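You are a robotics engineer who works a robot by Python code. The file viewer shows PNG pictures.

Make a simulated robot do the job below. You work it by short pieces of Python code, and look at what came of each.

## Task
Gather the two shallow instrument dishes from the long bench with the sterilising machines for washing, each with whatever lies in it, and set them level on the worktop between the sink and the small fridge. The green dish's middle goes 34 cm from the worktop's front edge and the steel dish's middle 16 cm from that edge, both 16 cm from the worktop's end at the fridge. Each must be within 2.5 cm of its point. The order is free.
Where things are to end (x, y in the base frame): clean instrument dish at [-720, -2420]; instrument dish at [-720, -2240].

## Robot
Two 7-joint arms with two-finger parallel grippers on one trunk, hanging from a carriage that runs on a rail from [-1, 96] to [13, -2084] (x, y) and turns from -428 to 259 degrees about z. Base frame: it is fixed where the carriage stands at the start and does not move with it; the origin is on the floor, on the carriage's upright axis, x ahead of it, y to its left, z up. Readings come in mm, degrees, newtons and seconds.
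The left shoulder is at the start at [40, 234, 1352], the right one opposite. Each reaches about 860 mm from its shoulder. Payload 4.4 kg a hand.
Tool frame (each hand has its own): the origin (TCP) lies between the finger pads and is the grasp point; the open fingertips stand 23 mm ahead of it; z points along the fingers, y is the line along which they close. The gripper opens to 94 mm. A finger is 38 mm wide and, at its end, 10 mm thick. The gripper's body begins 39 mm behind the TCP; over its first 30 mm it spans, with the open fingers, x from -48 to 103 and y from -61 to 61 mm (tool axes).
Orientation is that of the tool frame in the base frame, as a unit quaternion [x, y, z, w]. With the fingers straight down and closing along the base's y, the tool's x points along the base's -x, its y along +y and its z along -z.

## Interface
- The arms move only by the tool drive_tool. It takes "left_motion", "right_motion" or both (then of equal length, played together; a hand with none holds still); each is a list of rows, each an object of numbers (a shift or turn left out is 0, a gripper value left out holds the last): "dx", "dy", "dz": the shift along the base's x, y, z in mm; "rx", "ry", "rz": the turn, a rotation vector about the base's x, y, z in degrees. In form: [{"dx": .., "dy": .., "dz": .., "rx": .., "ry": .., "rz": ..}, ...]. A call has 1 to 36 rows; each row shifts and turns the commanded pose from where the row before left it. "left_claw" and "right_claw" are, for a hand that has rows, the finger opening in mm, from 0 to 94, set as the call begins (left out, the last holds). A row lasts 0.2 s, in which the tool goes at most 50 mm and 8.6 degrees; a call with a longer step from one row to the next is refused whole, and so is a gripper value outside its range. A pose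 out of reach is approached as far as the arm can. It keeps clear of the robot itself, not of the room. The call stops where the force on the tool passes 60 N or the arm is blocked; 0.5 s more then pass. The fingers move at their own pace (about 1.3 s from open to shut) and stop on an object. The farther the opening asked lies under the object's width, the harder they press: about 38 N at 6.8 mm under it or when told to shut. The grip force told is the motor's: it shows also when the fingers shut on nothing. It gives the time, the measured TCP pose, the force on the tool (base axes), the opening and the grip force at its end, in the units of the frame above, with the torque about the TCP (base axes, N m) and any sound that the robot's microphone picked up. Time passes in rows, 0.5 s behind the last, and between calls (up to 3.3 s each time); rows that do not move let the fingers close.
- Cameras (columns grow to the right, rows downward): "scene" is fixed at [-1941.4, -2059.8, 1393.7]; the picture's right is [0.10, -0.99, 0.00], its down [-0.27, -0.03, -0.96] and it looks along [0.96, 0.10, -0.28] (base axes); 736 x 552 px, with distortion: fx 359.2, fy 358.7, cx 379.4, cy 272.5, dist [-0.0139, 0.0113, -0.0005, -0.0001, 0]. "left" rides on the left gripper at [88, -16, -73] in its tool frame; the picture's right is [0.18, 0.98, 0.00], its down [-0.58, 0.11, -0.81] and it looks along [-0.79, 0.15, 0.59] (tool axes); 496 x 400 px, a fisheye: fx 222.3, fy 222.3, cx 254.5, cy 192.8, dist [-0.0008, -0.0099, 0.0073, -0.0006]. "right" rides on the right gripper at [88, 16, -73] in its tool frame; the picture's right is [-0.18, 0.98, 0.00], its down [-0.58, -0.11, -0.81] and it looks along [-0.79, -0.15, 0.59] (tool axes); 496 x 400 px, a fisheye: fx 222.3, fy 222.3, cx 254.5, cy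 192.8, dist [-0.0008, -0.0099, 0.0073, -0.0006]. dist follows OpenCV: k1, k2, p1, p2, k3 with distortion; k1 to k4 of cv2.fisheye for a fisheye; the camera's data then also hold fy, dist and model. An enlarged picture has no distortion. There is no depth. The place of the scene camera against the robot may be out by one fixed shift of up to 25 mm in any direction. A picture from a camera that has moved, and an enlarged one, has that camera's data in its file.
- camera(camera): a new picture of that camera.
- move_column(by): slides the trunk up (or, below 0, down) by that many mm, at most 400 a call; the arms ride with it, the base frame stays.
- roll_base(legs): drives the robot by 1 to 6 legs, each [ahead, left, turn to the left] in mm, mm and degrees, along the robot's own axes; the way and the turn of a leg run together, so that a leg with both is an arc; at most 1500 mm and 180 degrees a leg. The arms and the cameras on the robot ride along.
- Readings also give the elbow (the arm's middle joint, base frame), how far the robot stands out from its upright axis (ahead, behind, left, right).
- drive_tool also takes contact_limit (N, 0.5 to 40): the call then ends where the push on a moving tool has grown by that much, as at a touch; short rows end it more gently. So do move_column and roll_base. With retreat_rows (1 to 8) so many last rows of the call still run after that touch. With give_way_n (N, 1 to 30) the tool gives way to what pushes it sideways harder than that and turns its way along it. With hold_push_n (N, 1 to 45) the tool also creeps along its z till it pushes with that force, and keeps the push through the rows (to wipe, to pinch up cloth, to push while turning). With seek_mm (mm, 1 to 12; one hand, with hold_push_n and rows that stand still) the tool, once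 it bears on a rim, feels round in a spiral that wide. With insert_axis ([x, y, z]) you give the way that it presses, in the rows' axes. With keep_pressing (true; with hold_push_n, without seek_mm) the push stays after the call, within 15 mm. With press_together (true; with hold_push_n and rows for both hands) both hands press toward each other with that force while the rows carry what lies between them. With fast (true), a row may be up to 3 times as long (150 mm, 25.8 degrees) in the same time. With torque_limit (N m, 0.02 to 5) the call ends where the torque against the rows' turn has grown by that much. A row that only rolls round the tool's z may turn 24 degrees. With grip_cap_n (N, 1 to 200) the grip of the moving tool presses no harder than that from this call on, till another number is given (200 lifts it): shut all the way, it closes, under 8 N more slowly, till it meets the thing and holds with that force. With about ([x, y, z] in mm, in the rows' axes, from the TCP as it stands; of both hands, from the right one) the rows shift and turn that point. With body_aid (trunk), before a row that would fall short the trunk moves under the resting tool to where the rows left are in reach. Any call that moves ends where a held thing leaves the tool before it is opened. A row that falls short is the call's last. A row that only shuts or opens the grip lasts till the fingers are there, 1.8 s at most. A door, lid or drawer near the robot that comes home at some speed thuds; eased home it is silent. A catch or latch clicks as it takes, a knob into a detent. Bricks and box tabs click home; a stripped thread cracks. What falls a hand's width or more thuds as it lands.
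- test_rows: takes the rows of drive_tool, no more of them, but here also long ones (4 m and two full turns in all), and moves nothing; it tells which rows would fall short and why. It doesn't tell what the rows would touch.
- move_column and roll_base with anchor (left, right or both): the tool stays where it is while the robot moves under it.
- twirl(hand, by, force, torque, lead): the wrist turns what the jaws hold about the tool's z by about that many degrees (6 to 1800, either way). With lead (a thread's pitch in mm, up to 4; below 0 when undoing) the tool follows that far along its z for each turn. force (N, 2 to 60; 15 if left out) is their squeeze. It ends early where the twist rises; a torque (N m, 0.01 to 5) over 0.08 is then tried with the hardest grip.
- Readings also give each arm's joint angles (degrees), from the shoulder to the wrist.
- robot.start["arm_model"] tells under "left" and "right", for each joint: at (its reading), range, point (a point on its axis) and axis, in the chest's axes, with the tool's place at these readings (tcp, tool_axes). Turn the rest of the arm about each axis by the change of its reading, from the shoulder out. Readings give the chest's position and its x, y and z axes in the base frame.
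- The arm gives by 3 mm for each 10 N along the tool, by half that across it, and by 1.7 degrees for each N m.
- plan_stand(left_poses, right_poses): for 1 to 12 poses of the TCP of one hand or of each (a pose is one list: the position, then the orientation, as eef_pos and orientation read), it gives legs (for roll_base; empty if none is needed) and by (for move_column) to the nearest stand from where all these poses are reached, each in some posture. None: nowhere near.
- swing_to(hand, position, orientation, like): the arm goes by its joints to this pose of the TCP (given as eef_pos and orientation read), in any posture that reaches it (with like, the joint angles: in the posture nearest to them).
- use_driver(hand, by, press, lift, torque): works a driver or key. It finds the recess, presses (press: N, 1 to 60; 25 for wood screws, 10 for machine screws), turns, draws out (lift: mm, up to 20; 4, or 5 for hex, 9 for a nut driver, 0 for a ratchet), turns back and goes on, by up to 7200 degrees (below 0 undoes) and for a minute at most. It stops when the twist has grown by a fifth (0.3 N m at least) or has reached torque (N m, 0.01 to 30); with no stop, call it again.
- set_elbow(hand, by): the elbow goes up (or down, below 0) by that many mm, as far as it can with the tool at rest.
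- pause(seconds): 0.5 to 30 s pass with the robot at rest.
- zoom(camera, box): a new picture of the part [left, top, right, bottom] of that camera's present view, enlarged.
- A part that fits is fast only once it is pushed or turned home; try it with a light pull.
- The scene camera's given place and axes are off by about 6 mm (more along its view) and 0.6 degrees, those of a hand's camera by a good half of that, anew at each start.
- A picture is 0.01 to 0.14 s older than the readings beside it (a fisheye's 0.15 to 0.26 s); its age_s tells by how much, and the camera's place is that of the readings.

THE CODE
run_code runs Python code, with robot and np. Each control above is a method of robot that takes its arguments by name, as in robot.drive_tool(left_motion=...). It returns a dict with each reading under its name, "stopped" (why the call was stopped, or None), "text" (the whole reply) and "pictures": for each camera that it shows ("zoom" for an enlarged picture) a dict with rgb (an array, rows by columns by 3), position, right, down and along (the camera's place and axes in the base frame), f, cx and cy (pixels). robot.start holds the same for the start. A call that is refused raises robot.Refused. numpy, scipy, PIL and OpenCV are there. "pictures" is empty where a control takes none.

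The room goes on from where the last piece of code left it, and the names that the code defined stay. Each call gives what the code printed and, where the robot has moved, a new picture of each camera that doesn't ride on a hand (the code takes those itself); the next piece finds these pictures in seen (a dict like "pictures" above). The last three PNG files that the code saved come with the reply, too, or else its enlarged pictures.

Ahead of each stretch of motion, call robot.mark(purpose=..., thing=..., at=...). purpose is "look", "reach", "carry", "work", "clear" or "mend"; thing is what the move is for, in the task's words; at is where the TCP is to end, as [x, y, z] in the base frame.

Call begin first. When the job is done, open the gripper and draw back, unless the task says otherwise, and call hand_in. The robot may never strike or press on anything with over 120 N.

Request:
begin()

```text
The code runs in /workdir/runs/start0.
time: 0.0
left_eef_pos: [415.4, 243.8, 1141.0]
left_orientation: [0.0, 1.0, 0.0, 0.0]
left_ft_force: [0.2, 0.4, -0.2]
left_moment: [-0.01, 0.0, 0.03]
left_width: 93.8
left_grasp_force: 0.1
left_joint angles: [48.2, 49.2, -47.1, 125.6, 72.9, -111.4, 63.1]
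left_elbow: [250.6, 504.0, 1191.2]
right_eef_pos: [374.0, -65.1, 1187.7]
right_orientation: [0.0, 1.0, -0.001, 0.0]
right_ft_force: [0.5, 0.3, 0.0]
right_moment: [-0.02, 0.02, -0.02]
right_width: 93.9
right_grasp_force: 0.1
right_joint angles: [69.3, 26.0, -67.9, 126.3, -98.2, 110.8, -84.8]
right_elbow: [371.9, -374.2, 1239.9]
trunk travel left (down, up): [-489.0, 281.0]
robot x, y, heading: [-1.1, -0.1, 0.1]
stands out: [467.0, 94.0, 583.0, 445.0]
chest position: [0.1, -0.2, 1352.9]
chest axes: [[1.0, 0.0, 0.0], [0.0, 1.0, 0.0], [0.0, 0.0, 1.0]]
at 0 s; pictures: scene
```

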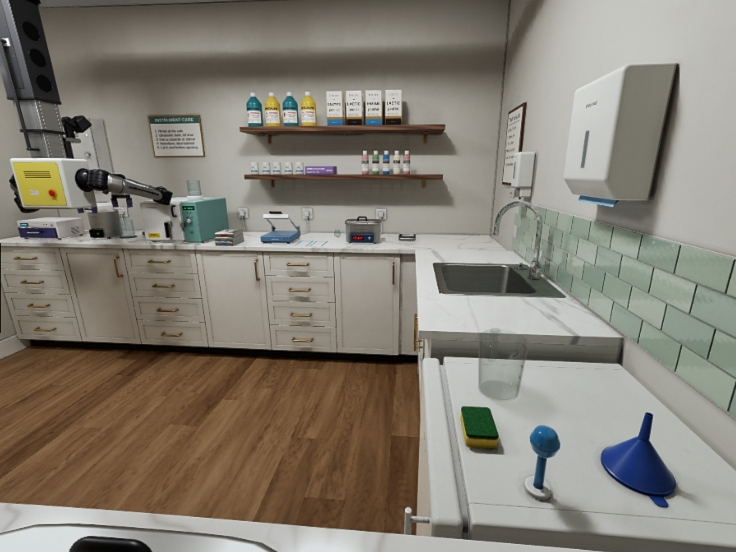

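```python
import numpy as np, cv2
from PIL import Image
print(robot.start.keys())
print(robot.start['arm_model'])
print(robot.start['text'] if 'text' in robot.start else '')
def save(p,name,s=1):
    im=Image.fromarray(p['rgb'])
    if s!=1: im=im.resize((int(im.width*s),int(im.height*s)),Image.LANCZOS)
    im.save(name)
z=robot.zoom(camera='scene',box=[0,160,240,280]);save(z['pictures']['zoom'],'z1.png')
z=robot.zoom(camera='scene',box=[200,170,440,290]);save(z['pictures']['zoom'],'z2.png')
print({k:v for k,v in z['pictures']['zoom'].items() if k!='rgb'}, z['pictures']['zoom']['rgb'].shape)
L=robot.camera(camera='left')['pictures']['left'];R=robot.camera(camera='right')['pictures']['right']
Image.fromarray(np.hstack([L['rgb'],R['rgb']])).save('lr.png')
print({k:v for k,v in L.items() if k!='rgb'})
```

```text
dict_keys(['stopped', 'text', 'time', 'left_eef_pos', 'left_orientation', 'left_ft_force', 'left_moment', 'left_width', 'left_grasp_force', 'left_joint angles', 'left_elbow', 'right_eef_pos', 'right_orientation', 'right_ft_force', 'right_moment', 'right_width', 'right_grasp_force', 'right_joint angles', 'right_elbow', 'trunk travel left (down, up)', 'robot x, y, heading', 'stands out', 'chest position', 'chest axes', 'pictures', 'arm_model'])
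{'left': {'at': [48.17, 49.21, -47.12, 125.64, 72.87, -111.42, 63.1], 'range': [[-66.0, 170.0], [-23.0, 147.0], [-147.0, 147.0], [2.0, 144.0], [-164.0, 164.0], [-115.0, 115.0], [-172.0, 172.0]], 'point': [[40.0, 161.4, 0.0], [40.0, 234.4, 0.0], [94.7, 319.4, -48.9], [249.4, 502.9, -158.9], [321.5, 426.9, -129.4], [414.7, 243.2, -48.6], [414.7, 243.2, -103.6]], 'axis': [[0.0, -1.0, 0.0], [0.6669, 0.0, 0.7451], [-0.4868, -0.7571, 0.4357], [-0.1049, -0.4446, -0.8896], [-0.4211, 0.8302, -0.3653], [-0.8919, -0.4523, 0.0001], [0.0001, 0.0, 1.0]], 'slides': [False, False, False, False, False, False, False], 'tcp': [414.7, 243.2, -210.6], 'tool_axes': [[-1.0, 0.0, 0.0001], [0.0, 1.0, 0.0], [-0.0001, 0.0, -1.0]]}, 'right': {'at': [69.3, 26.02, -67.91, 126.32, -98.16, 110.84, -84.82], 'range': [[-66.0, 170.0], [-23.0, 147.0], [-147.0, 147.0], [2.0, 144.0], [-164.0, 164.0], [-115.0, 115.0], [-172.0, 172.0]], 'point': [[40.0, -161.4, 0.0], [40.0, -234.3, 0.0], [134.4, -283.6, -35.7], [370.9, -372.6, -112.4], [392.7, -271.3, -79.5], [374.1, -65.3, -0.8], [374.1, -65.3, -55.8]], 'axis': [[0.0, -1.0, 0.0], [-0.3535, 0.0, -0.9354], [0.8406, -0.4387, -0.3176], [0.1732, -0.3379, 0.9251], [-0.0844, 0.9307, 0.3558], [-0.9959, -0.0903, 0.0001], [-0.0001, 0.0, -1.0]], 'slides': [False, False, False, False, False, False, False], 'tcp': [374.1, -65.3, -162.8], 'tool_axes': [[-1.0, 0.0, 0.0001], [0.0, 1.0, 0.0], [-0.0001, 0.0, -1.0]]}}
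time: 0.0
left_eef_pos: [415.4, 243.8, 1141.0]
left_orientation: [0.0, 1.0, 0.0, 0.0]
left_ft_force: [0.2, 0.4, -0.2]
left_moment: [-0.01, 0.0, 0.03]
left_width: 93.8
left_grasp_force: 0.1
left_joint angles: [48.2, 49.2, -47.1, 125.6, 72.9, -111.4, 63.1]
left_elbow: [250.6, 504.0, 1191.2]
right_eef_pos: [374.0, -65.1, 1187.7]
right_orientation: [0.0, 1.0, -0.001, 0.0]
right_ft_force: [0.5, 0.3, 0.0]
right_moment: [-0.02, 0.02, -0.02]
right_width: 93.9
right_grasp_force: 0.1
right_joint angles: [69.3, 26.0, -67.9, 126.3, -98.2, 110.8, -84.8]
right_elbow: [371.9, -374.2, 1239.9]
trunk travel left (down, up): [-489.0, 281.0]
robot x, y, heading: [-1.1, -0.1, 0.1]
stands out: [467.0, 94.0, 583.0, 445.0]
chest position: [0.1, -0.2, 1352.9]
chest axes: [[1.0, 0.0, 0.0], [0.0, 1.0, 0.0], [0.0, 0.0, 1.0]]
{'position': array([-1941.4, -2059.8,  1393.7]), 'right': array([ 0.1003, -0.995 ,  0.    ]), 'down': array([-0.2743, -0.0276, -0.9612]), 'along': array([ 0.9564,  0.0964, -0.2757]), 'f': 1099.0, 'cx': 550.2, 'cy': 405.6, 'age_s': 0.037} (550, 736, 3)
{'position': array([ 327.6,  228. , 1212.9]), 'right': array([-1.849e-01,  9.827e-01, -5.000e-04]), 'down': array([0.582 , 0.1099, 0.8057]), 'along': array([ 0.7919,  0.1486, -0.5924]), 'f': 222.3, 'cx': 254.5, 'cy': 192.8, 'fy': 222.3, 'dist': array([-0.0008, -0.0099,  0.0073, -0.0006]), 'model': 'fisheye', 'age_s': 0.226}
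at 0 s; pictures: z1.png, z2.png, lr.png
```

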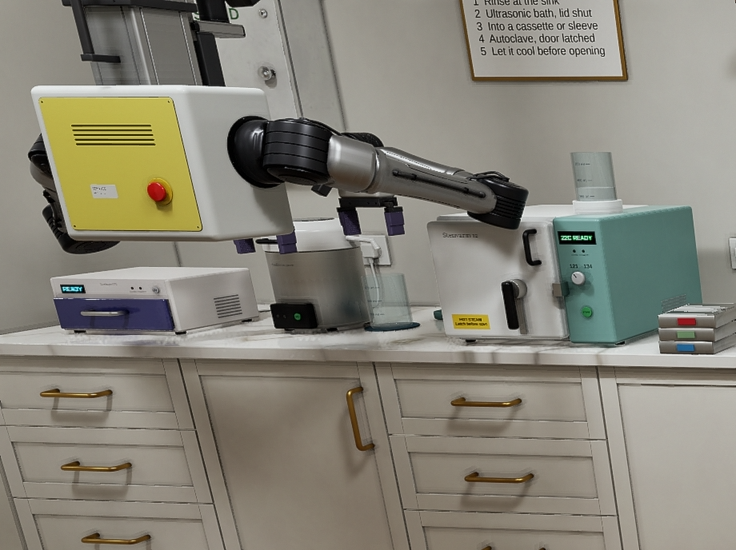

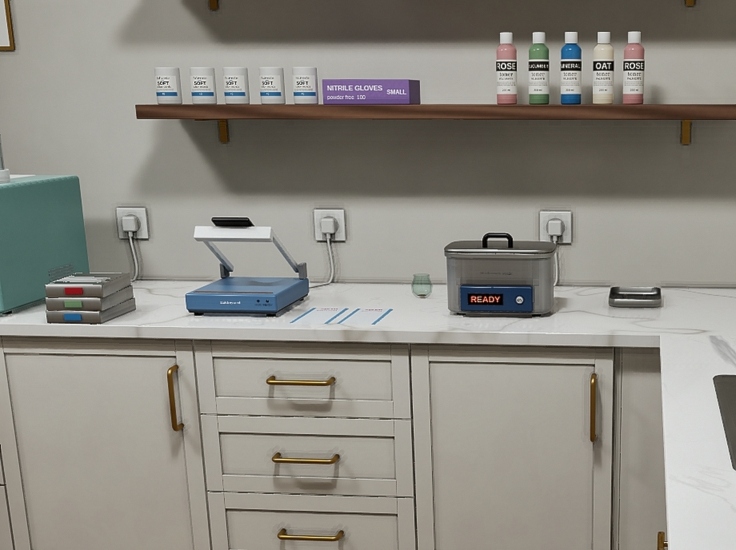

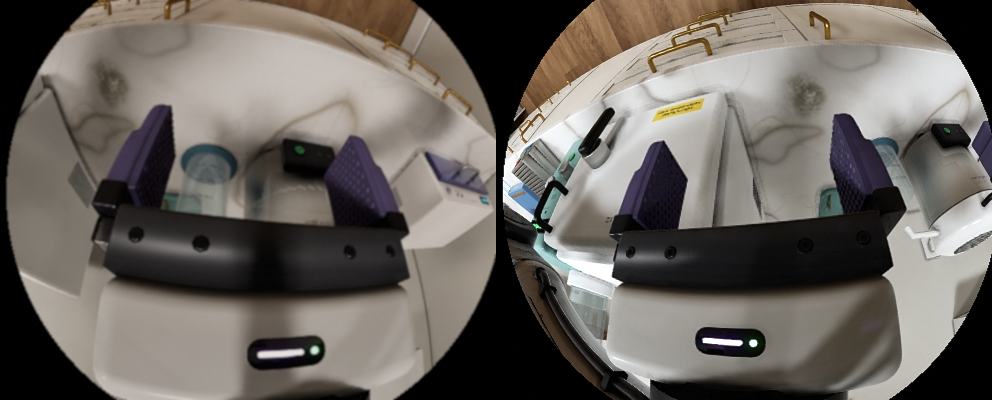

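```python
z=robot.zoom(camera='scene',box=[385,218,435,256]);save(z['pictures']['zoom'],'z1.png');Zs=z['pictures']['zoom']
z=robot.zoom(camera='scene',box=[95,195,175,255]);save(z['pictures']['zoom'],'z2.png')
a=robot.zoom(camera='left',box=[130,120,290,240])['pictures']['zoom']
b=robot.zoom(camera='right',box=[290,120,450,240])['pictures']['zoom']
print(a['rgb'].shape,b['rgb'].shape)
Image.fromarray(np.hstack([a['rgb'][::-1,::-1],b['rgb'][::-1,::-1]])).save('lr.png')
```

```text
(496, 496, 3) (496, 496, 3)
at 0 s; pictures: z1.png, z2.png, lr.png
```

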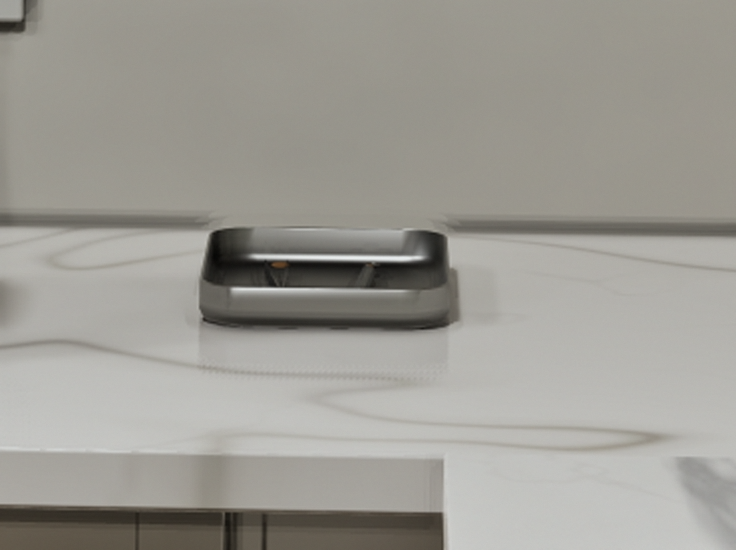

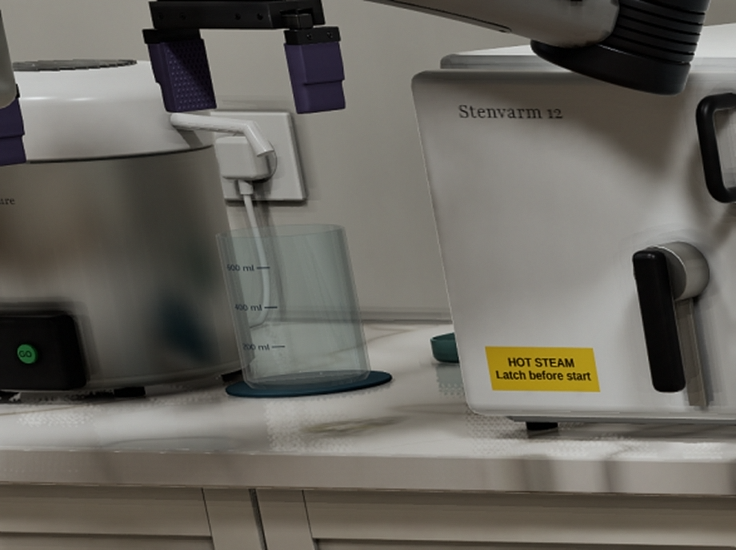

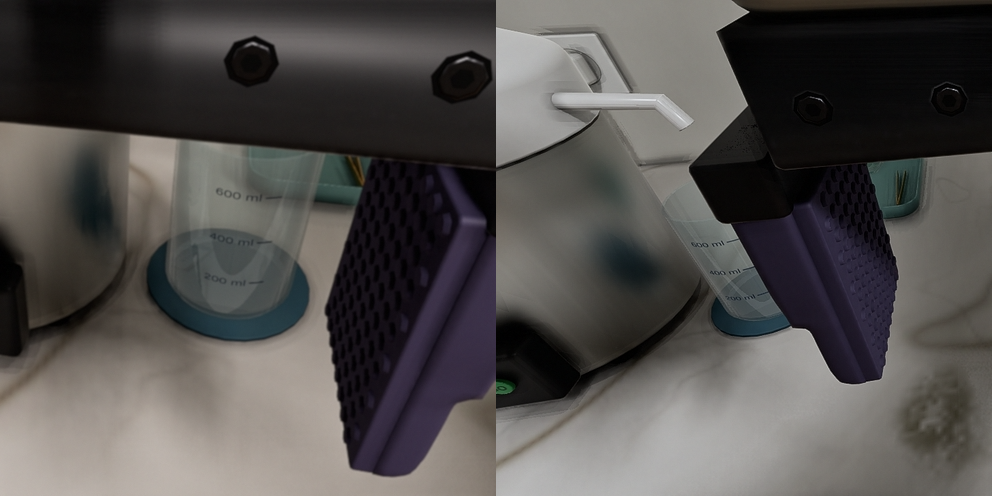

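```python
S0=robot.camera(camera='scene')['pictures']['scene']
print({k:v for k,v in S0.items() if k!='rgb'})
def ray(p,u,v):
    f=p['f'];fy=p.get('fy',f)
    K=np.array([[f,0,p['cx']],[0,fy,p['cy']],[0,0,1.]])
    pt=np.array([[[u,v]]],float)
    if p.get('model')=='fisheye':
        x=(u-p['cx'])/f;y=(v-p['cy'])/fy;rd=np.hypot(x,y);k=p['dist'];th=rd
        for i in range(20):
            th=rd/(1+k[0]*th**2+k[1]*th**4+k[2]*th**6+k[3]*th**8)
        d=np.array([np.sin(th)*x/max(rd,1e-9),np.sin(th)*y/max(rd,1e-9),np.cos(th)])
    elif 'dist' in p:
        x,y=cv2.undistortPoints(pt,K,np.array(p['dist'],float))[0,0];d=np.array([x,y,1])
    else:
        d=np.array([(u-p['cx'])/f,(v-p['cy'])/fy,1])
    w=d[0]*np.array(p['right'])+d[1]*np.array(p['down'])+d[2]*np.array(p['along'])
    return np.array(p['position'],float),w/np.linalg.norm(w)
def onz(p,u,v,z):
    o,d=ray(p,u,v);return o+d*(z-o[2])/d[2]
def onax(p,u,v,ax,val):
    o,d=ray(p,u,v);return o+d*(val-o[ax])/d[ax]
def tri(*obs):
    A=np.zeros((3,3));b=np.zeros(3);rs=[]
    for p,u,v in obs:
        o,d=ray(p,u,v);M=np.eye(3)-np.outer(d,d);A+=M;b+=M@o;rs.append((o,M))
    X=np.linalg.solve(A,b)
    return X.round(1),[round(float(np.linalg.norm(M@(X-o))),1) for o,M in rs]
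def proj(p,X):
    X=np.atleast_2d(np.array(X,float))-np.array(p['position'])
    c=np.stack([X@np.array(p['right']),X@np.array(p['down']),X@np.array(p['along'])],1)
    f=p['f'];fy=p.get('fy',f)
    if p.get('model')=='fisheye':
        r=np.hypot(c[:,0],c[:,1]);th=np.arctan2(r,c[:,2]);k=p['dist']
        td=th*(1+k[0]*th**2+k[1]*th**4+k[2]*th**6+k[3]*th**8)
        return np.stack([p['cx']+f*td*c[:,0]/r,p['cy']+fy*td*c[:,1]/r],1)
    x=c[:,0]/c[:,2];y=c[:,1]/c[:,2]
    if 'dist' in p:
        k=p['dist'];r2=x*x+y*y;g=1+k[0]*r2+k[1]*r2*r2
        x,y=x*g+2*k[2]*x*y+k[3]*(r2+2*x*x),y*g+k[2]*(r2+2*y*y)+2*k[3]*x*y
    return np.stack([p['cx']+f*x,p['cy']+fy*y],1)
Za=robot.zoom(camera='scene',box=[95,195,175,255])['pictures']['zoom']
La=robot.zoom(camera='left',box=[240,110,370,240])['pictures']['zoom']
Ra=robot.zoom(camera='right',box=[370,80,496,206])['pictures']['zoom']
Rb=robot.zoom(camera='right',box=[60,60,260,260])['pictures']['zoom']
Image.fromarray(np.hstack([La['rgb'],Ra['rgb'],Rb['rgb']])).save('lr.png')
save(S0,'s0.png',2)
Image.fromarray(np.hstack([L['rgb'],R['rgb']])).resize((1984,800),Image.LANCZOS).save('lr2.png')
```

```text
{'position': array([-1941.4, -2059.8,  1393.7]), 'right': array([ 0.1003, -0.995 ,  0.    ]), 'down': array([-0.2743, -0.0276, -0.9612]), 'along': array([ 0.9564,  0.0964, -0.2757]), 'f': 359.2, 'cx': 379.4, 'cy': 272.5, 'fy': 358.7, 'dist': array([-0.0139,  0.0113, -0.0005, -0.0001,  0.    ]), 'model': 'radial', 'age_s': 0.037}
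at 0 s; pictures: lr.png, s0.png, lr2.png
```

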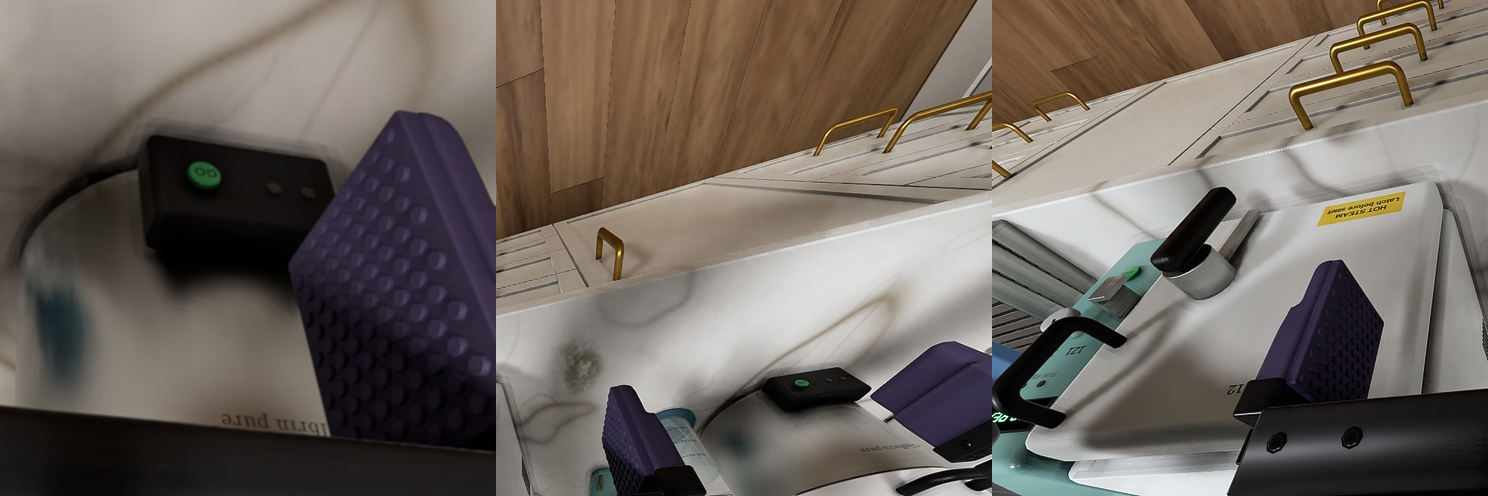

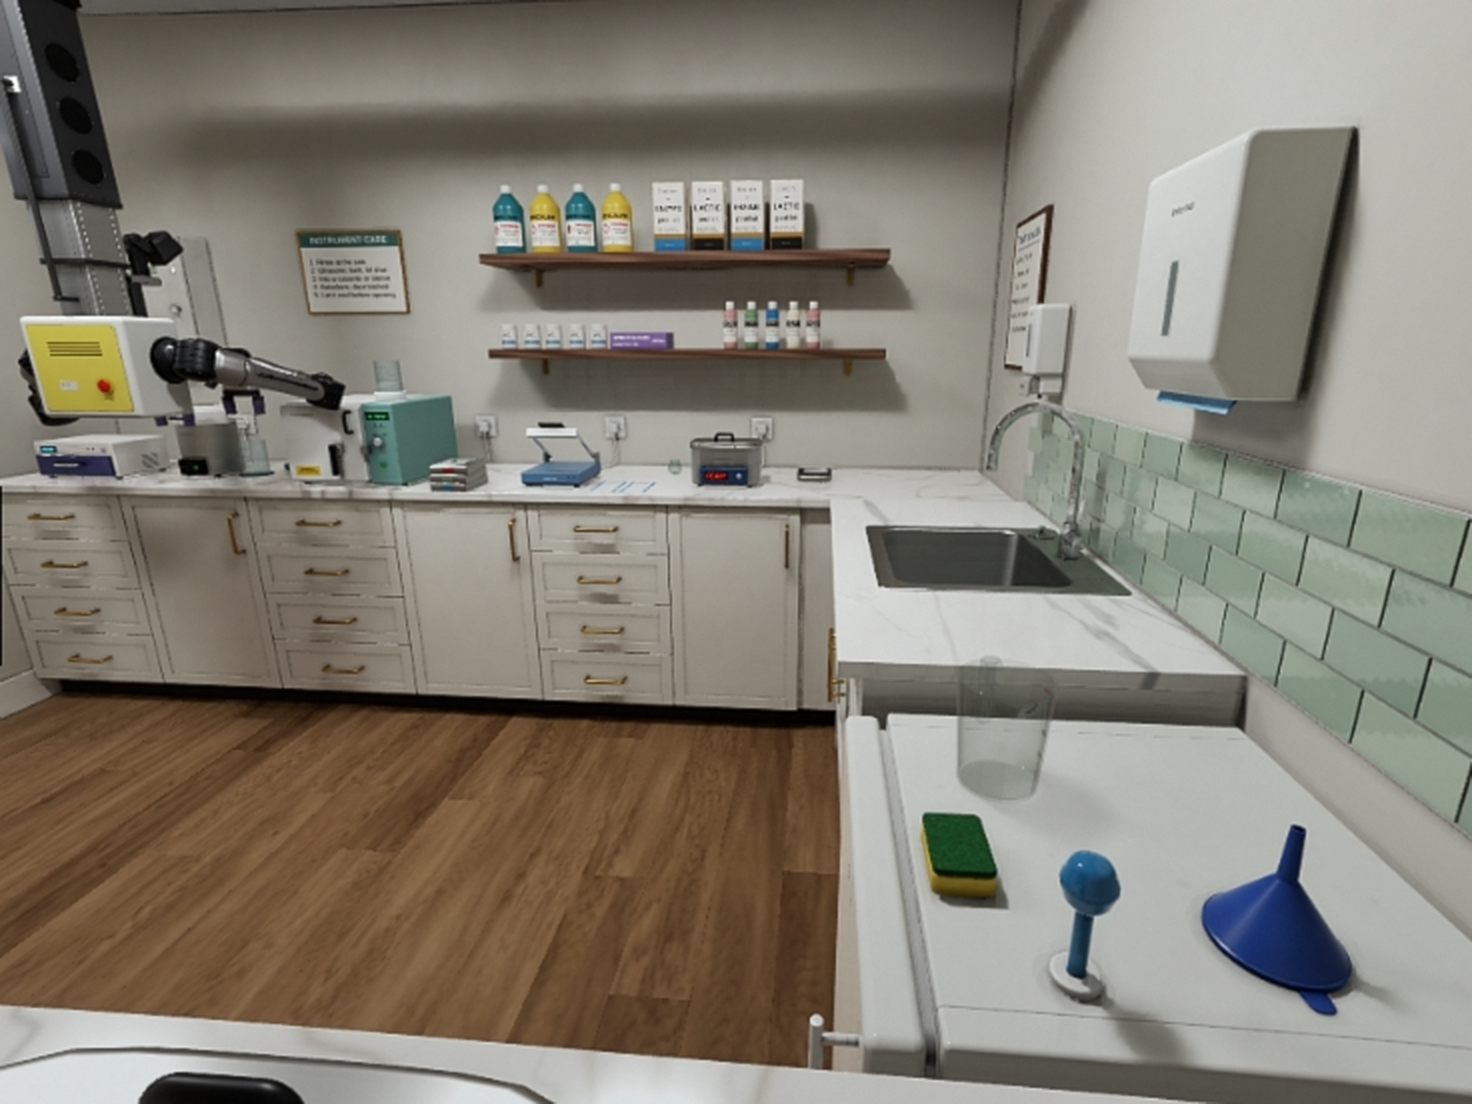

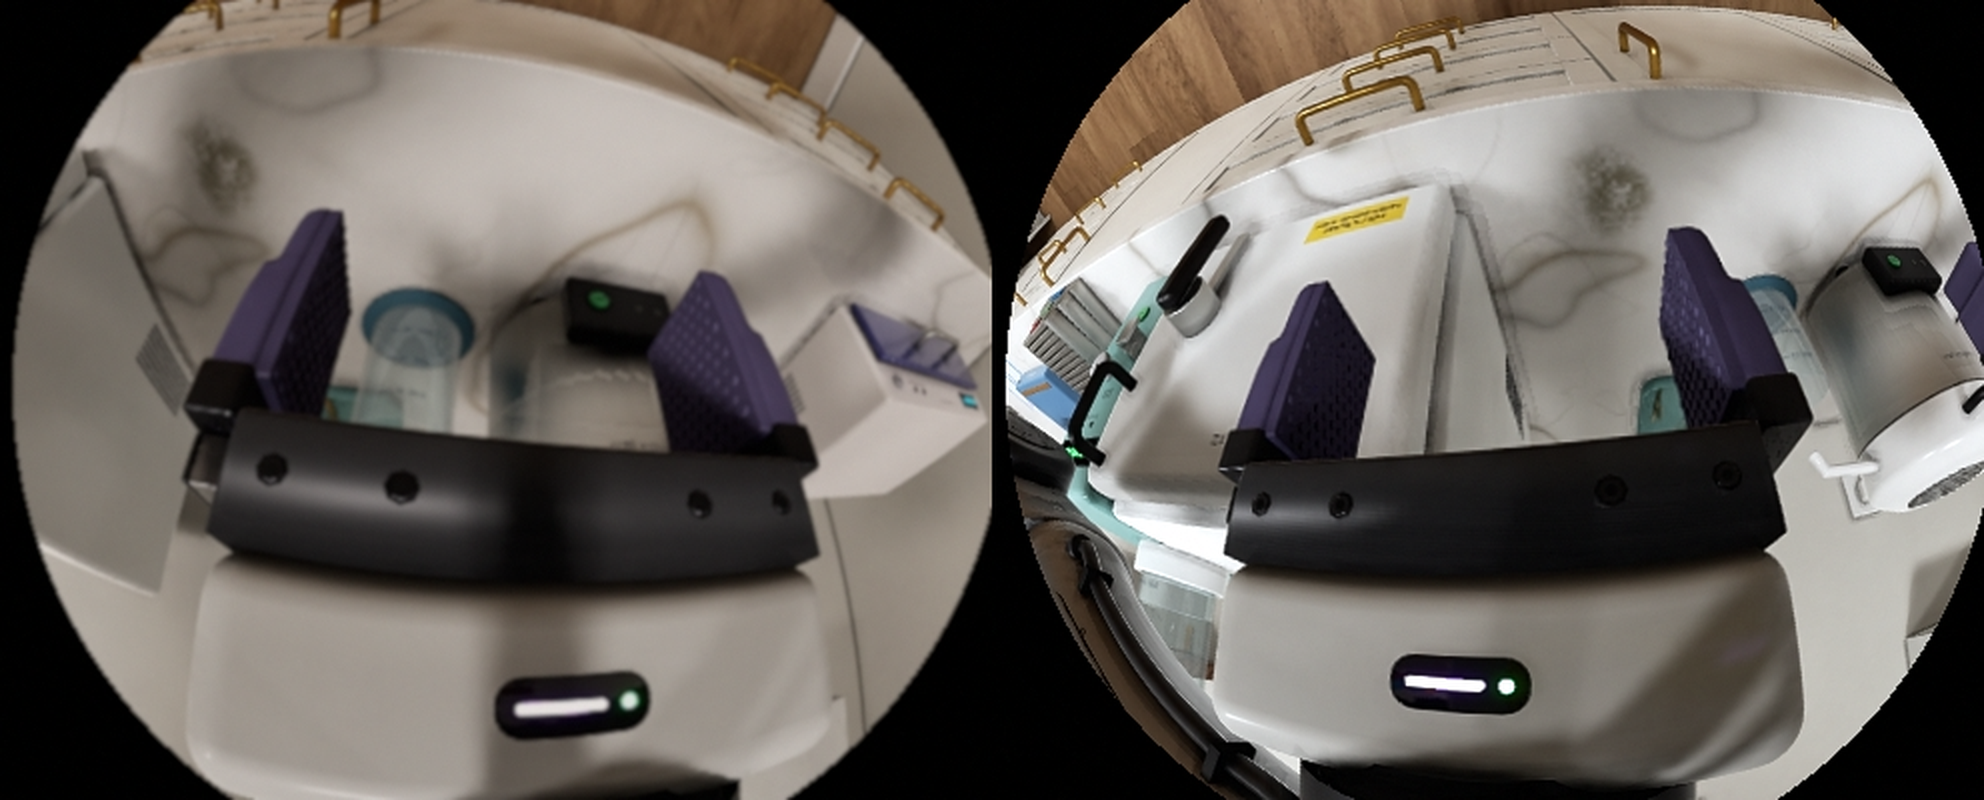

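```python
print('GO',tri((La,204,175),(Ra,305,383)),tri((La,204,175),(Ra,305,383),(Za,26,354)))
print('stain',tri((L,111,84),(R,310.5,94)))
print('vein',tri((L,348.5,101.5),(R,469,91)))
print('hot label corner',tri((Rb,1404-992,191),(Za,486,391)),tri((Rb,1317-992,226),(Za,596,349)))
for zz in (880,900,920):
  print('z',zz)
  print(' bench front',onz(L,175,23,zz),onz(R,330,44,zz))
  for n,(u,v) in dict(innercorner=(415.5,249.5),endfront=(419.5,330.5),endback=(622,337),sinkFL=(440,293.5),sinkFR=(565,297),sinkBL=(433,262.5),backcorner=(491,235)).items():
    print(' ',n,onz(S0,u,v,zz).round())
  print('  steel bottom',onz(Zs,205,324,zz).round(),onz(Zs,447,326,zz).round())
  print('  green',onz(Za,440,362,zz).round(), onz(R,325,192,zz).round(),onz(L,165,193,zz).round())
```

```text
GO (array([559.4, 347.7, 943.5]), [2.1, 2.1]) (array([567.6, 364. , 926.3]), [10.0, 7.2, 13.3])
stain (array([492.8,  14.9, 898.7]), [1.3, 1.3])
vein (array([472.6, 413.4, 898.3]), [4.5, 4.5])
hot label corner (array([ 440.9, -149.2,  930.5]), [14.8, 14.8]) (array([ 445. , -240.1,  964.5]), [11.7, 11.7])
z 880
 bench front [394.63949022 125.89418683 880.        ] [404.23232903  58.17246647 880.        ]
  innercorner [  420. -2064.   880.]
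  endfront [ -842. -2083.   880.]
  endback [ -827. -2727.   880.]
  sinkFL [ -460. -2173.   880.]
  sinkFR [ -454. -2693.   880.]
  sinkBL [   79. -2166.   880.]
  backcorner [ 1040. -2677.   880.]
  steel bottom [  730. -1937.   880.] [  738. -2063.   880.]
  green [778. 180. 880.] [835.  62. 880.] [818.  76. 880.]
z 900
 bench front [390.61188492 132.02851024 900.        ] [398.11588527  52.49405586 900.        ]
  innercorner [  328. -2064.   900.]
  endfront [ -884. -2082.   900.]
  endback [ -871. -2701.   900.]
  sinkFL [ -518. -2169.   900.]
  sinkFR [ -512. -2668.   900.]
  sinkBL [    0. -2162.   900.]
  backcorner [  924. -2653.   900.]
  steel bottom [  626. -1942.   900.] [  633. -2063.   900.]
  green [672.  92. 900.] [806.  56. 900.] [789.  85. 900.]
z 920
 bench front [386.58427962 138.16283365 920.        ] [391.99944152  46.81564525 920.        ]
  innercorner [  236. -2064.   920.]
  endfront [ -927. -2081.   920.]
  endback [ -914. -2675.   920.]
  sinkFL [ -576. -2164.   920.]
  sinkFR [ -570. -2644.   920.]
  sinkBL [  -78. -2158.   920.]
  backcorner [  808. -2629.   920.]
  steel bottom [  522. -1947.   920.] [  529. -2063.   920.]
  green [566.   5. 920.] [778.  51. 920.] [759.  94. 920.]
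at 0 s; pictures: none, as the robot has not moved
```

```python
Zb=robot.zoom(camera='scene',box=[70,180,150,240])['pictures']['zoom']
print(proj(Zb,[[374-19,-65.1-47,1164.7],[374-19,-65.1-57,1164.7],[374+19,-65.1-57,1164.7],[374-19,-65.1+47,1164.7],[374+19,-65.1+47,1164.7]]))
save(Zb,'z1.png',2)
Lc=robot.zoom(camera='left',box=[150,130,260,240])['pictures']['zoom']
Rc=robot.zoom(camera='right',box=[300,160,370,230])['pictures']['zoom']
Rd=robot.zoom(camera='right',box=[350,120,470,280])['pictures']['zoom']
print(Lc['rgb'].shape,Rc['rgb'].shape,Rd['rgb'].shape)
def hs(ps,name,s=1):
    H=max(p['rgb'].shape[0] for p in ps)
    ims=[np.pad(p['rgb'],((0,H-p['rgb'].shape[0]),(0,0),(0,0))) for p in ps]
    im=Image.fromarray(np.hstack(ims))
    if s!=1: im=im.resize((int(im.width*s),int(im.height*s)),Image.LANCZOS)
    im.save(name)
hs([Lc,Rc,Rd],'lr.png')
```

```text
[[547.97168685 226.32059441]
 [560.39678743 226.44568305]
 [598.71245851 221.77312904]
 [431.65246725 225.14956058]
 [471.69119276 220.51469866]]
(496, 496, 3) (496, 496, 3) (496, 496, 3)
at 0 s; pictures: z1.png, lr.png
```

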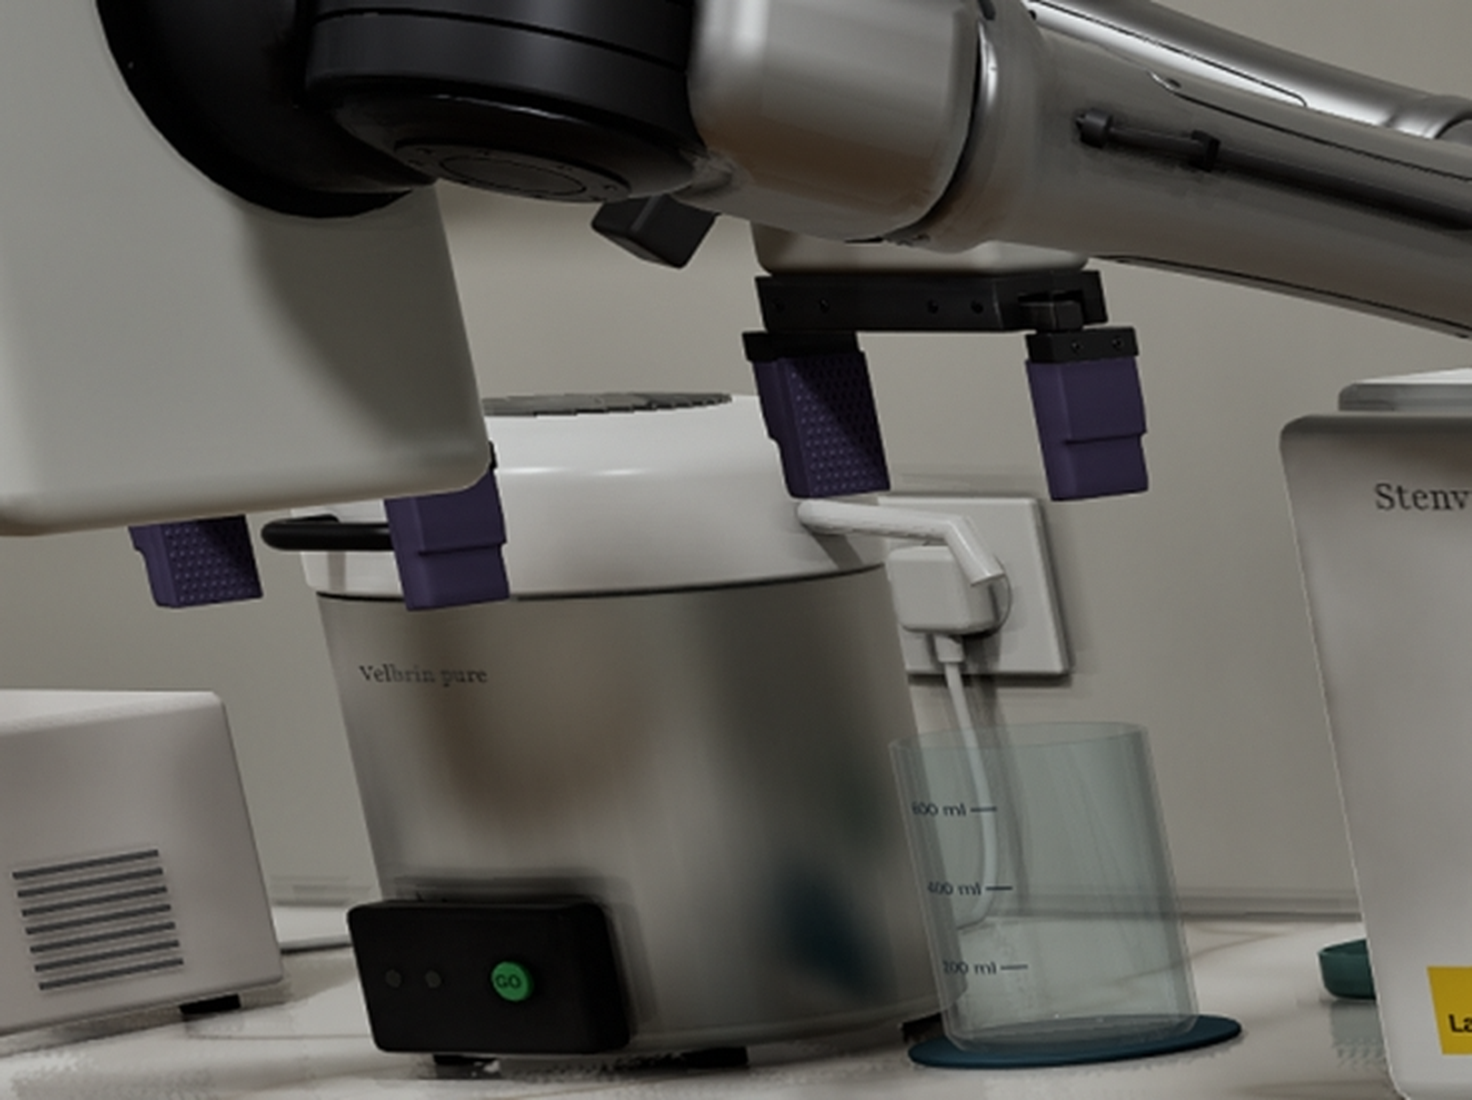

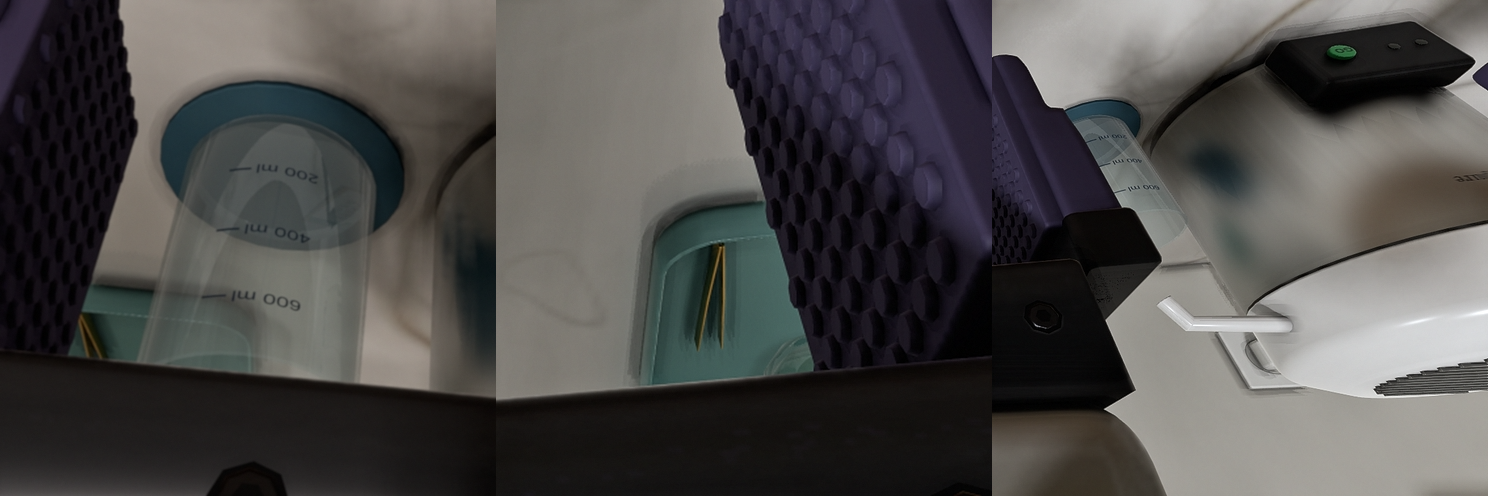

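```python
from scipy.optimize import least_squares
from scipy.spatial.transform import Rotation as Rot
def corr(p,x):
    q=dict(p);Rm=Rot.from_rotvec(np.radians(x[:3])).as_matrix()
    for k in('right','down','along'):q[k]=Rm@np.array(p[k])
    q['position']=np.array(p['position'])+x[3:6];return q
pts=[(Zb,(355,-112.1,1164.7),(526.5,250),2),(Zb,(393,-122,1164.7),(574,245),2),(Zb,(393,-18.1,1164.7),(444.5,245),2),
(Zb,(396.4,196.8,1118),(204,305),2),(Zb,(434.4,186.8,1118),(255,300),2),(Zb,(434.4,290.8,1118),(131,299),2),(Zb,(559.4,347.7,943.5),(256,491),6),
(S0,(-880,-2080,900),(419.5,330.5),2)]
def res(x):
    r=[]
    for p,X,uv,s in pts:r+=list((proj(corr(p,x),X)[0]-uv)/s)
    return np.array(r+list(x[:3]/0.4)+list(x[3:]/12))
xs=least_squares(res,np.zeros(6)).x;print(xs.round(2),res(xs).round(1))
C=lambda p:corr(p,xs)
for n,(u,v) in dict(innercorner=(415.5,249.5),endfront=(419.5,330.5),endback=(622,337),sinkFL=(440,293.5),sinkFR=(565,297),sinkBL=(433,262.5),backcorner=(491,235),faucetbase=(535,279)).items():
    print(' ',n,onz(C(S0),u,v,900).round())
print('steel',[onz(C(Zs),u,v,z).round() for u,v,z in [(200,322,902),(452,324,902),(325,288,922),(325,228,922)]])
print('green L',onz(C(Zb),660,478,920).round(), onz(C(Zb),668,498,900).round())
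print('green R cam',[onz(Rc,u-496,v,920).round() for u,v in [(655,235),(690,210),(760,203),(650,380)]])
print('green L cam',[onz(Lc,u,v,920).round() for u,v in [(95,287),(200,295),(250,325),(252,370)]])
print('coaster',[onz(Lc,u,v,902).round() for u,v in [(160,145),(403,170),(280,80),(290,250)]])
print('spout tip',tri((Rd,1165-992,302),(C(Zb),494,290)),'root',tri((Rd,1292-992,324),(C(Zb),402,257)))
print('beaker 600',tri((Lc,203,297),(C(Zb),498,404)), 'beaker top',onax(C(Zb),510,368,0,680).round())
print('distiller top',onax(C(Zb),310,198,0,690).round())
print('autoclave door top-left',onax(C(Zb),642,212,0,445).round(),'body',onax(C(Zb),670,193,0,480).round())
print('autoclave side',[onz(R,u,v,900).round() for u,v in [(238,108),(258,180),(266,218)]], onz(L,45,77,900).round(),onz(L,95,185,900).round())
print('tweezer',tri((Rc,722-496,244),(Lc,82,316)))
```

```text
[ 0.33 -0.1  -0.44  1.45  6.86  1.01] [-1.5  0.1  0.2  0.2  0.9 -0.1 -0.9  0.   0.6 -0.3  1.1 -0.1 -0.9  0.2
 -0.   0.2  0.8 -0.2 -1.1  0.1  0.6  0.1]
  innercorner [  353. -2072.   900.]
  endfront [ -877. -2080.   900.]
  endback [ -875. -2698.   900.]
  sinkFL [ -508. -2170.   900.]
  sinkFR [ -514. -2670.   900.]
  sinkBL [   17. -2168.   900.]
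  backcorner [  936. -2668.   900.]
  faucetbase [ -266. -2629.   900.]
steel [array([  656., -1948.,   902.]), array([  659., -2075.,   902.]), array([  646., -2011.,   922.]), array([  823., -2008.,   922.])]
green L [783. 162. 920.] [794. 166. 900.]
green R cam [array([783.,  50., 920.]), array([767.,  63., 920.]), array([767.,  92., 920.]), array([912.,  57., 920.])]
green L cam [array([760.,  98., 920.]), array([757., 154., 920.]), array([782., 181., 920.]), array([834., 182., 920.])]
coaster [array([660., 137., 902.]), array([655., 254., 902.]), array([608., 193., 902.]), array([730., 201., 902.])]
spout tip (array([ 688.3,  204.3, 1097.3]), [0.1, 0.1]) root (array([ 689.9,  286.4, 1124.5]), [1.7, 1.7])
beaker 600 (array([ 634.1,  175.9, 1006.4]), [1.6, 1.6]) beaker top [ 680.  197. 1032.]
distiller top [ 690.  358. 1174.]
autoclave door top-left [ 445. -140. 1185.] body [ 480. -138. 1196.]
autoclave side [array([ 503., -122.,  900.]), array([ 721., -122.,  900.]), array([ 918., -130.,  900.])] [ 462. -142.  900.] [ 792. -130.  900.]
tweezer (array([805.2,  81.9, 912. ]), [1.0, 1.0])
at 0 s; pictures: none, as the robot has not moved
```

```python
def show(r,keys=None):
    print(r['text'] if keys is None else {k:r.get(k) for k in keys})
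r=robot.plan_stand(left_poses=[[853,54,930,0,1,0,0],[853,54,1080,0,1,0,0]]);print({k:v for k,v in r.items() if k!='pictures'})
r=robot.plan_stand(right_poses=[[740,-2073,930,0,1,0,0],[740,-2073,1050,0,1,0,0]]);print(r['text'])
r=robot.plan_stand(left_poses=[[-720,-2357,930,1,0,0,0],[-720,-2357,1050,1,0,0,0]]);print(r['text'])
r=robot.plan_stand(right_poses=[[-720,-2177,930,1,0,0,0],[-720,-2177,1050,1,0,0,0]]);print(r['text'])
r=robot.test_rows(left_motion=[dict(dx=230,dy=-170,dz=60)]);print({k:v for k,v in r.items() if k!='pictures'})
zs=[robot.zoom(camera='scene',box=b)['pictures']['zoom'] for b in ([480,140,580,300],)]
Zf=zs[0];save(Zf,'z1.png')
```

```text
{'stopped': None, 'text': 'legs: [[0.0, 0.0, -60.0]]\nby: -200.0', 'legs': [[0.0, 0.0, -60.0]], 'by': -200.0}
legs: None
by: None
legs: None
by: None
legs: None
by: None
{'stopped': None, 'text': 'every row is in reach', 'every row is in reach': ''}
at 0 s; pictures: scene, z1.png
```

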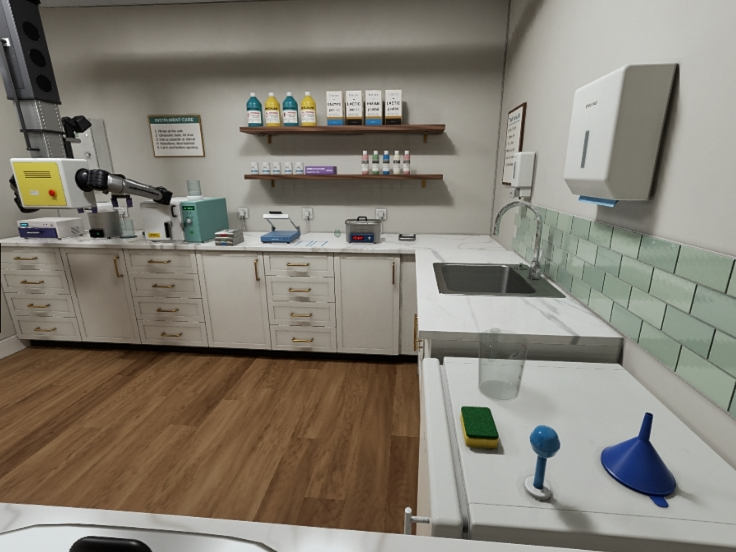

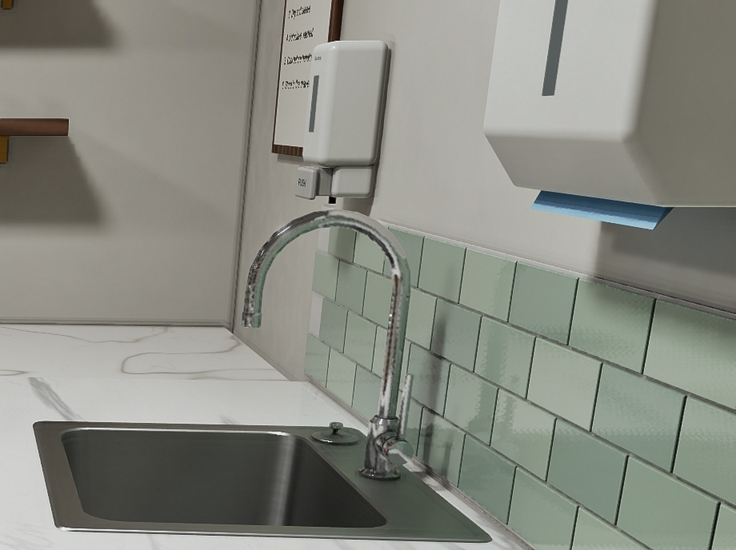

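```python
print('tap base',onz(C(Zf),380,474,903).round())
for n,uv in dict(tip=(252,326),top=(325,212),left=(250,280)).items(): print(n,onax(C(Zf),*uv,0,-255).round())
print('soap wall',onax(C(Zf),388,42,1,-2695).round(),onax(C(Zf),372,197,1,-2695).round(), onax(C(Zf),340,42,1,-2600).round())
print('towel wall',onax(C(S0),678,64,1,-2695).round(),onax(C(S0),650,200,1,-2695).round(),'front',onax(C(S0),627,66,0,-920).round(),onax(C(S0),606,180,0,-920).round(),onax(C(S0),564,178,1,-2560).round())
print('shelf',onax(C(S0),443,178,0,800).round(),onax(C(S0),244,178,0,800).round())
print('bath',onz(C(S0),346,242,900).round(),onz(C(S0),379,243,900).round(),onax(C(S0),362,216,0,620).round())
print('jug',onz(C(S0),499,390,850).round(),onax(C(S0),503,333,0,-1080).round())
AM=robot.start['arm_model']
def fk(h,q):
    m=AM[h];Rm=np.eye(3);t=np.zeros(3);P=[];A=[]
    for i in range(7):
        p=np.array(m['point'][i]);a=np.array(m['axis'][i]);a=a/np.linalg.norm(a)
        P.append(Rm@p+t);A.append(Rm@a)
        Ri=Rot.from_rotvec(a*np.radians(q[i]-m['at'][i])).as_matrix()
        t=t+Rm@(p-Ri@p);Rm=Rm@Ri
    return Rm@np.array(m['tcp'])+t,Rm@np.array(m['tool_axes']).T,np.array(P),np.array(A)
def Rz(d):return Rot.from_euler('z',d,degrees=True).as_matrix()
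R0=np.diag([-1.,1,-1])
def ikstep(h,q,p,Rt,it=8):
    q=np.array(q,float)
    for _ in range(it):
        x,Rc_,P,A=fk(h,q)
        e=np.r_[(p-x)/1000,Rot.from_matrix(Rt@Rc_.T).as_rotvec()*0.3]
        J=np.vstack([np.cross(A,(x-P)/1000).T,A.T*0.3])
        q+=np.degrees(J.T@np.linalg.solve(J@J.T+1e-5*np.eye(6),e))
    return q
def sim(h,q,way,n=20,pr=True):
    # way: list of (stand(x,y,z,heading), tcp, yaw); first is the present one
    for a,b in zip(way[:-1],way[1:]):
        for s in np.linspace(0,1,n+1)[1:]:
            st=np.array(a[0])*(1-s)+np.array(b[0])*s;p=np.array(a[1])*(1-s)+np.array(b[1])*s;yw=a[2]*(1-s)+b[2]*s
            Rb_=Rz(st[3]);q=ikstep(h,q,Rb_.T@(p-st[:3]),Rb_.T@Rz(yw)@R0,4)
        x,_,P,_=fk(h,q)
        if pr:print(h,'q',q.round(),'elbow',(Rb_@P[3]+st[:3]).round(),'err',np.linalg.norm(Rb_@x+st[:3]-p).round(1))
    return q
qL=np.array(AM['left']['at']);qR=np.array(AM['right']['at'])
s0=(0,0,1352,0);s1=(0,-30,1352,-65)
sim('left',qL,[(s0,(415,244,1141),0),(s0,(620,60,1170),0),(s1,(620,60,1170),0),(s1,(850,54,1060),0),(s1,(853,54,930),0),(s1,(853,30,1080),0),(s1,(500,-50,1290),0)]);
```

```text
tap base [ -257. -2626.   903.]
tip [ -255. -2438.  1106.]
top [ -255. -2518.  1258.]
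left [ -255. -2430.  1168.]
soap wall [  133. -2695.  1485.] [  129. -2695.  1250.] [   50. -2600.  1482.]
towel wall [ -886. -2695.  1643.] [ -884. -2695.  1314.] front [ -920. -2560.  1635.] [ -920. -2555.  1368.] [ -631. -2560.  1368.]
shelf [  800. -2264.  1340.] [ 800. -752. 1346.]
bath [  575. -1574.   900.] [  553. -1815.   900.] [  620. -1688.  1082.]
jug [-1112. -2282.   850.] [-1080. -2286.   995.]
left q [  71.   11.  -58.   71.   62. -108.   50.] elbow [ 397.  282. 1244.] err 0.0
left q [ 33. 129. -71. 123. 106. -50.  59.] elbow [ 464.  261. 1537.] err 0.0
left q [ 33.  93. -64.  61. 108. -65.  30.] elbow [ 576.  177. 1352.] err 0.0
left q [ 29.  77. -67.  42. 112. -57.  21.] elbow [ 582.  125. 1260.] err 0.0
left q [ 38.  92. -62.  62. 103. -70.  33.] elbow [ 578.  172. 1348.] err 0.0
left q [ 41. 125. -38. 140. 113. -76.  90.] elbow [ 470.  269. 1518.] err 0.0
at 0 s; pictures: none, as the robot has not moved
```

```python
from scipy.interpolate import PchipInterpolator
from scipy.spatial.transform import Slerp
ST={'r':robot.start}
def upd(r):
    if 'left_eef_pos' in r: ST['r']=r
    return r
def pose(h):
    r=ST['r'];return np.array(r[h+'_eef_pos'],float),Rot.from_quat(r[h+'_orientation'])
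def down(yaw):return Rot.from_matrix(Rz(yaw)@R0)
def yawof(h):
    m=pose(h)[1].as_matrix();return np.degrees(np.arctan2(-m[1,0],-m[0,0]))
def path(h,pts,ori=None,vmax=42,wmax=7,n=None,ramp=3,round_=40,orange=(0,1)):
    p0,r0=pose(h);P=np.array([p0]+[np.array(p,float) for p in pts])
    seg=np.linalg.norm(np.diff(P,axis=0),axis=1);cs=np.r_[0,np.cumsum(seg)];Lt=max(cs[-1],1e-6)
    s=np.linspace(0,Lt,801);D=np.stack([np.interp(s,cs,P[:,k]) for k in range(3)],1)
    if len(P)>2 and round_>0:
        w=max(1,min(300,int(round_/Lt*800)));E=np.vstack([2*D[0]-D[w:0:-1],D,2*D[-1]-D[-2:-w-2:-1]])
        ker=np.ones(2*w+1)/(2*w+1);D=np.stack([np.convolve(E[:,k],ker,'valid') for k in range(3)],1)
    cs2=np.r_[0,np.cumsum(np.linalg.norm(np.diff(D,axis=0),axis=1))];Lt=max(cs2[-1],1e-6)
    rv=np.zeros(3) if ori is None else (ori*r0.inv()).as_rotvec(degrees=True)
    def prof(n):
        k=np.arange(n)+.5;v=np.minimum(1,np.minimum(k,n-k)/ramp);return v/v.sum()
    if n is None:
        n=2
        while prof(n).max()*Lt>vmax or prof(n).max()*np.linalg.norm(rv)/(orange[1]-orange[0])>wmax:n+=1
    u=np.r_[0,np.cumsum(prof(n))];Q=np.stack([np.interp(u*Lt,cs2,D[:,k]) for k in range(3)],1)
    uo=np.clip((u-orange[0])/(orange[1]-orange[0]),0,1)
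    rows=[]
    for i in range(n):
        d=Q[i+1]-Q[i];a=rv*(uo[i+1]-uo[i])
        rows.append({k:round(float(v),3) for k,v in zip(('dx','dy','dz','rx','ry','rz'),np.r_[d,a])})
    return rows
def brief(r):
    upd(r);print('stopped:',r['stopped'],'t',r.get('time'),'base',r.get('robot x, y, heading'),'chest',r.get('chest position'),'out',r.get('stands out'))
    for h in('left','right'):
        print(' ',h,r[h+'_eef_pos'],r[h+'_orientation'],'F',r[h+'_ft_force'],'M',r[h+'_moment'],'w',r[h+'_width'],r[h+'_grasp_force'],'q',r[h+'_joint angles'],'elb',r[h+'_elbow'])
    known=('left_','right_','time','trunk','robot x','stands','chest')
    for l in r['text'].split('\n'):
        if not l.startswith(known):print('  >',l)
def cam(c):return robot.camera(camera=c)['pictures'][c]
def zoom(c,b):return robot.zoom(camera=c,box=[int(round(x)) for x in b])['pictures']['zoom']
def zat(c,p,X,half):
    u,v=proj(p,X)[0];H,W=p['rgb'].shape[:2]
    u=np.clip(u,half,W-half);v=np.clip(v,half,H-half)
    return zoom(c,[u-half,v-half,u+half,v+half])
rows=path('left',[(660,65,1165)],down(0))
print(len(rows),robot.test_rows(left_motion=rows)['text'])
robot.mark(purpose='reach',thing='green instrument dish',at=[853,54,930])
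brief(robot.drive_tool(left_motion=rows))
L1=cam('left');L1z=zat('left',L1,(853,116,915),45)
save(L1,'l.png',2);save(L1z,'lz.png',2)
```

```text
11 every row is in reach
stopped: None t 2.6 base [-1.1, -0.1, 0.1] chest [0.1, 1.2, 1351.6] out [714.0, 94.0, 353.0, 445.0]
  left [658.8, 64.8, 1163.5] [0.0, 1.0, 0.0, -0.001] F [0.2, -0.6, -0.2] M [0.01, -0.04, 0.03] w 93.8 0.3 q [78.9, 10.1, -70.9, 58.0, 71.5, -98.4, 44.7] elb [408.1, 271.0, 1288.7]
  right [374.0, -65.1, 1187.7] [0.0, 1.0, -0.001, 0.0] F [0.4, 0.0, -0.9] M [0.0, -0.02, 0.03] w 93.9 0.1 q [69.4, 26.0, -67.8, 126.3, -98.0, 110.9, -84.8] elb [369.5, -370.8, 1237.9]
  > left joints allow a turn about the tool's z of: [210.0, -130.0]
at 3 s; pictures: scene, l.png, lz.png
```

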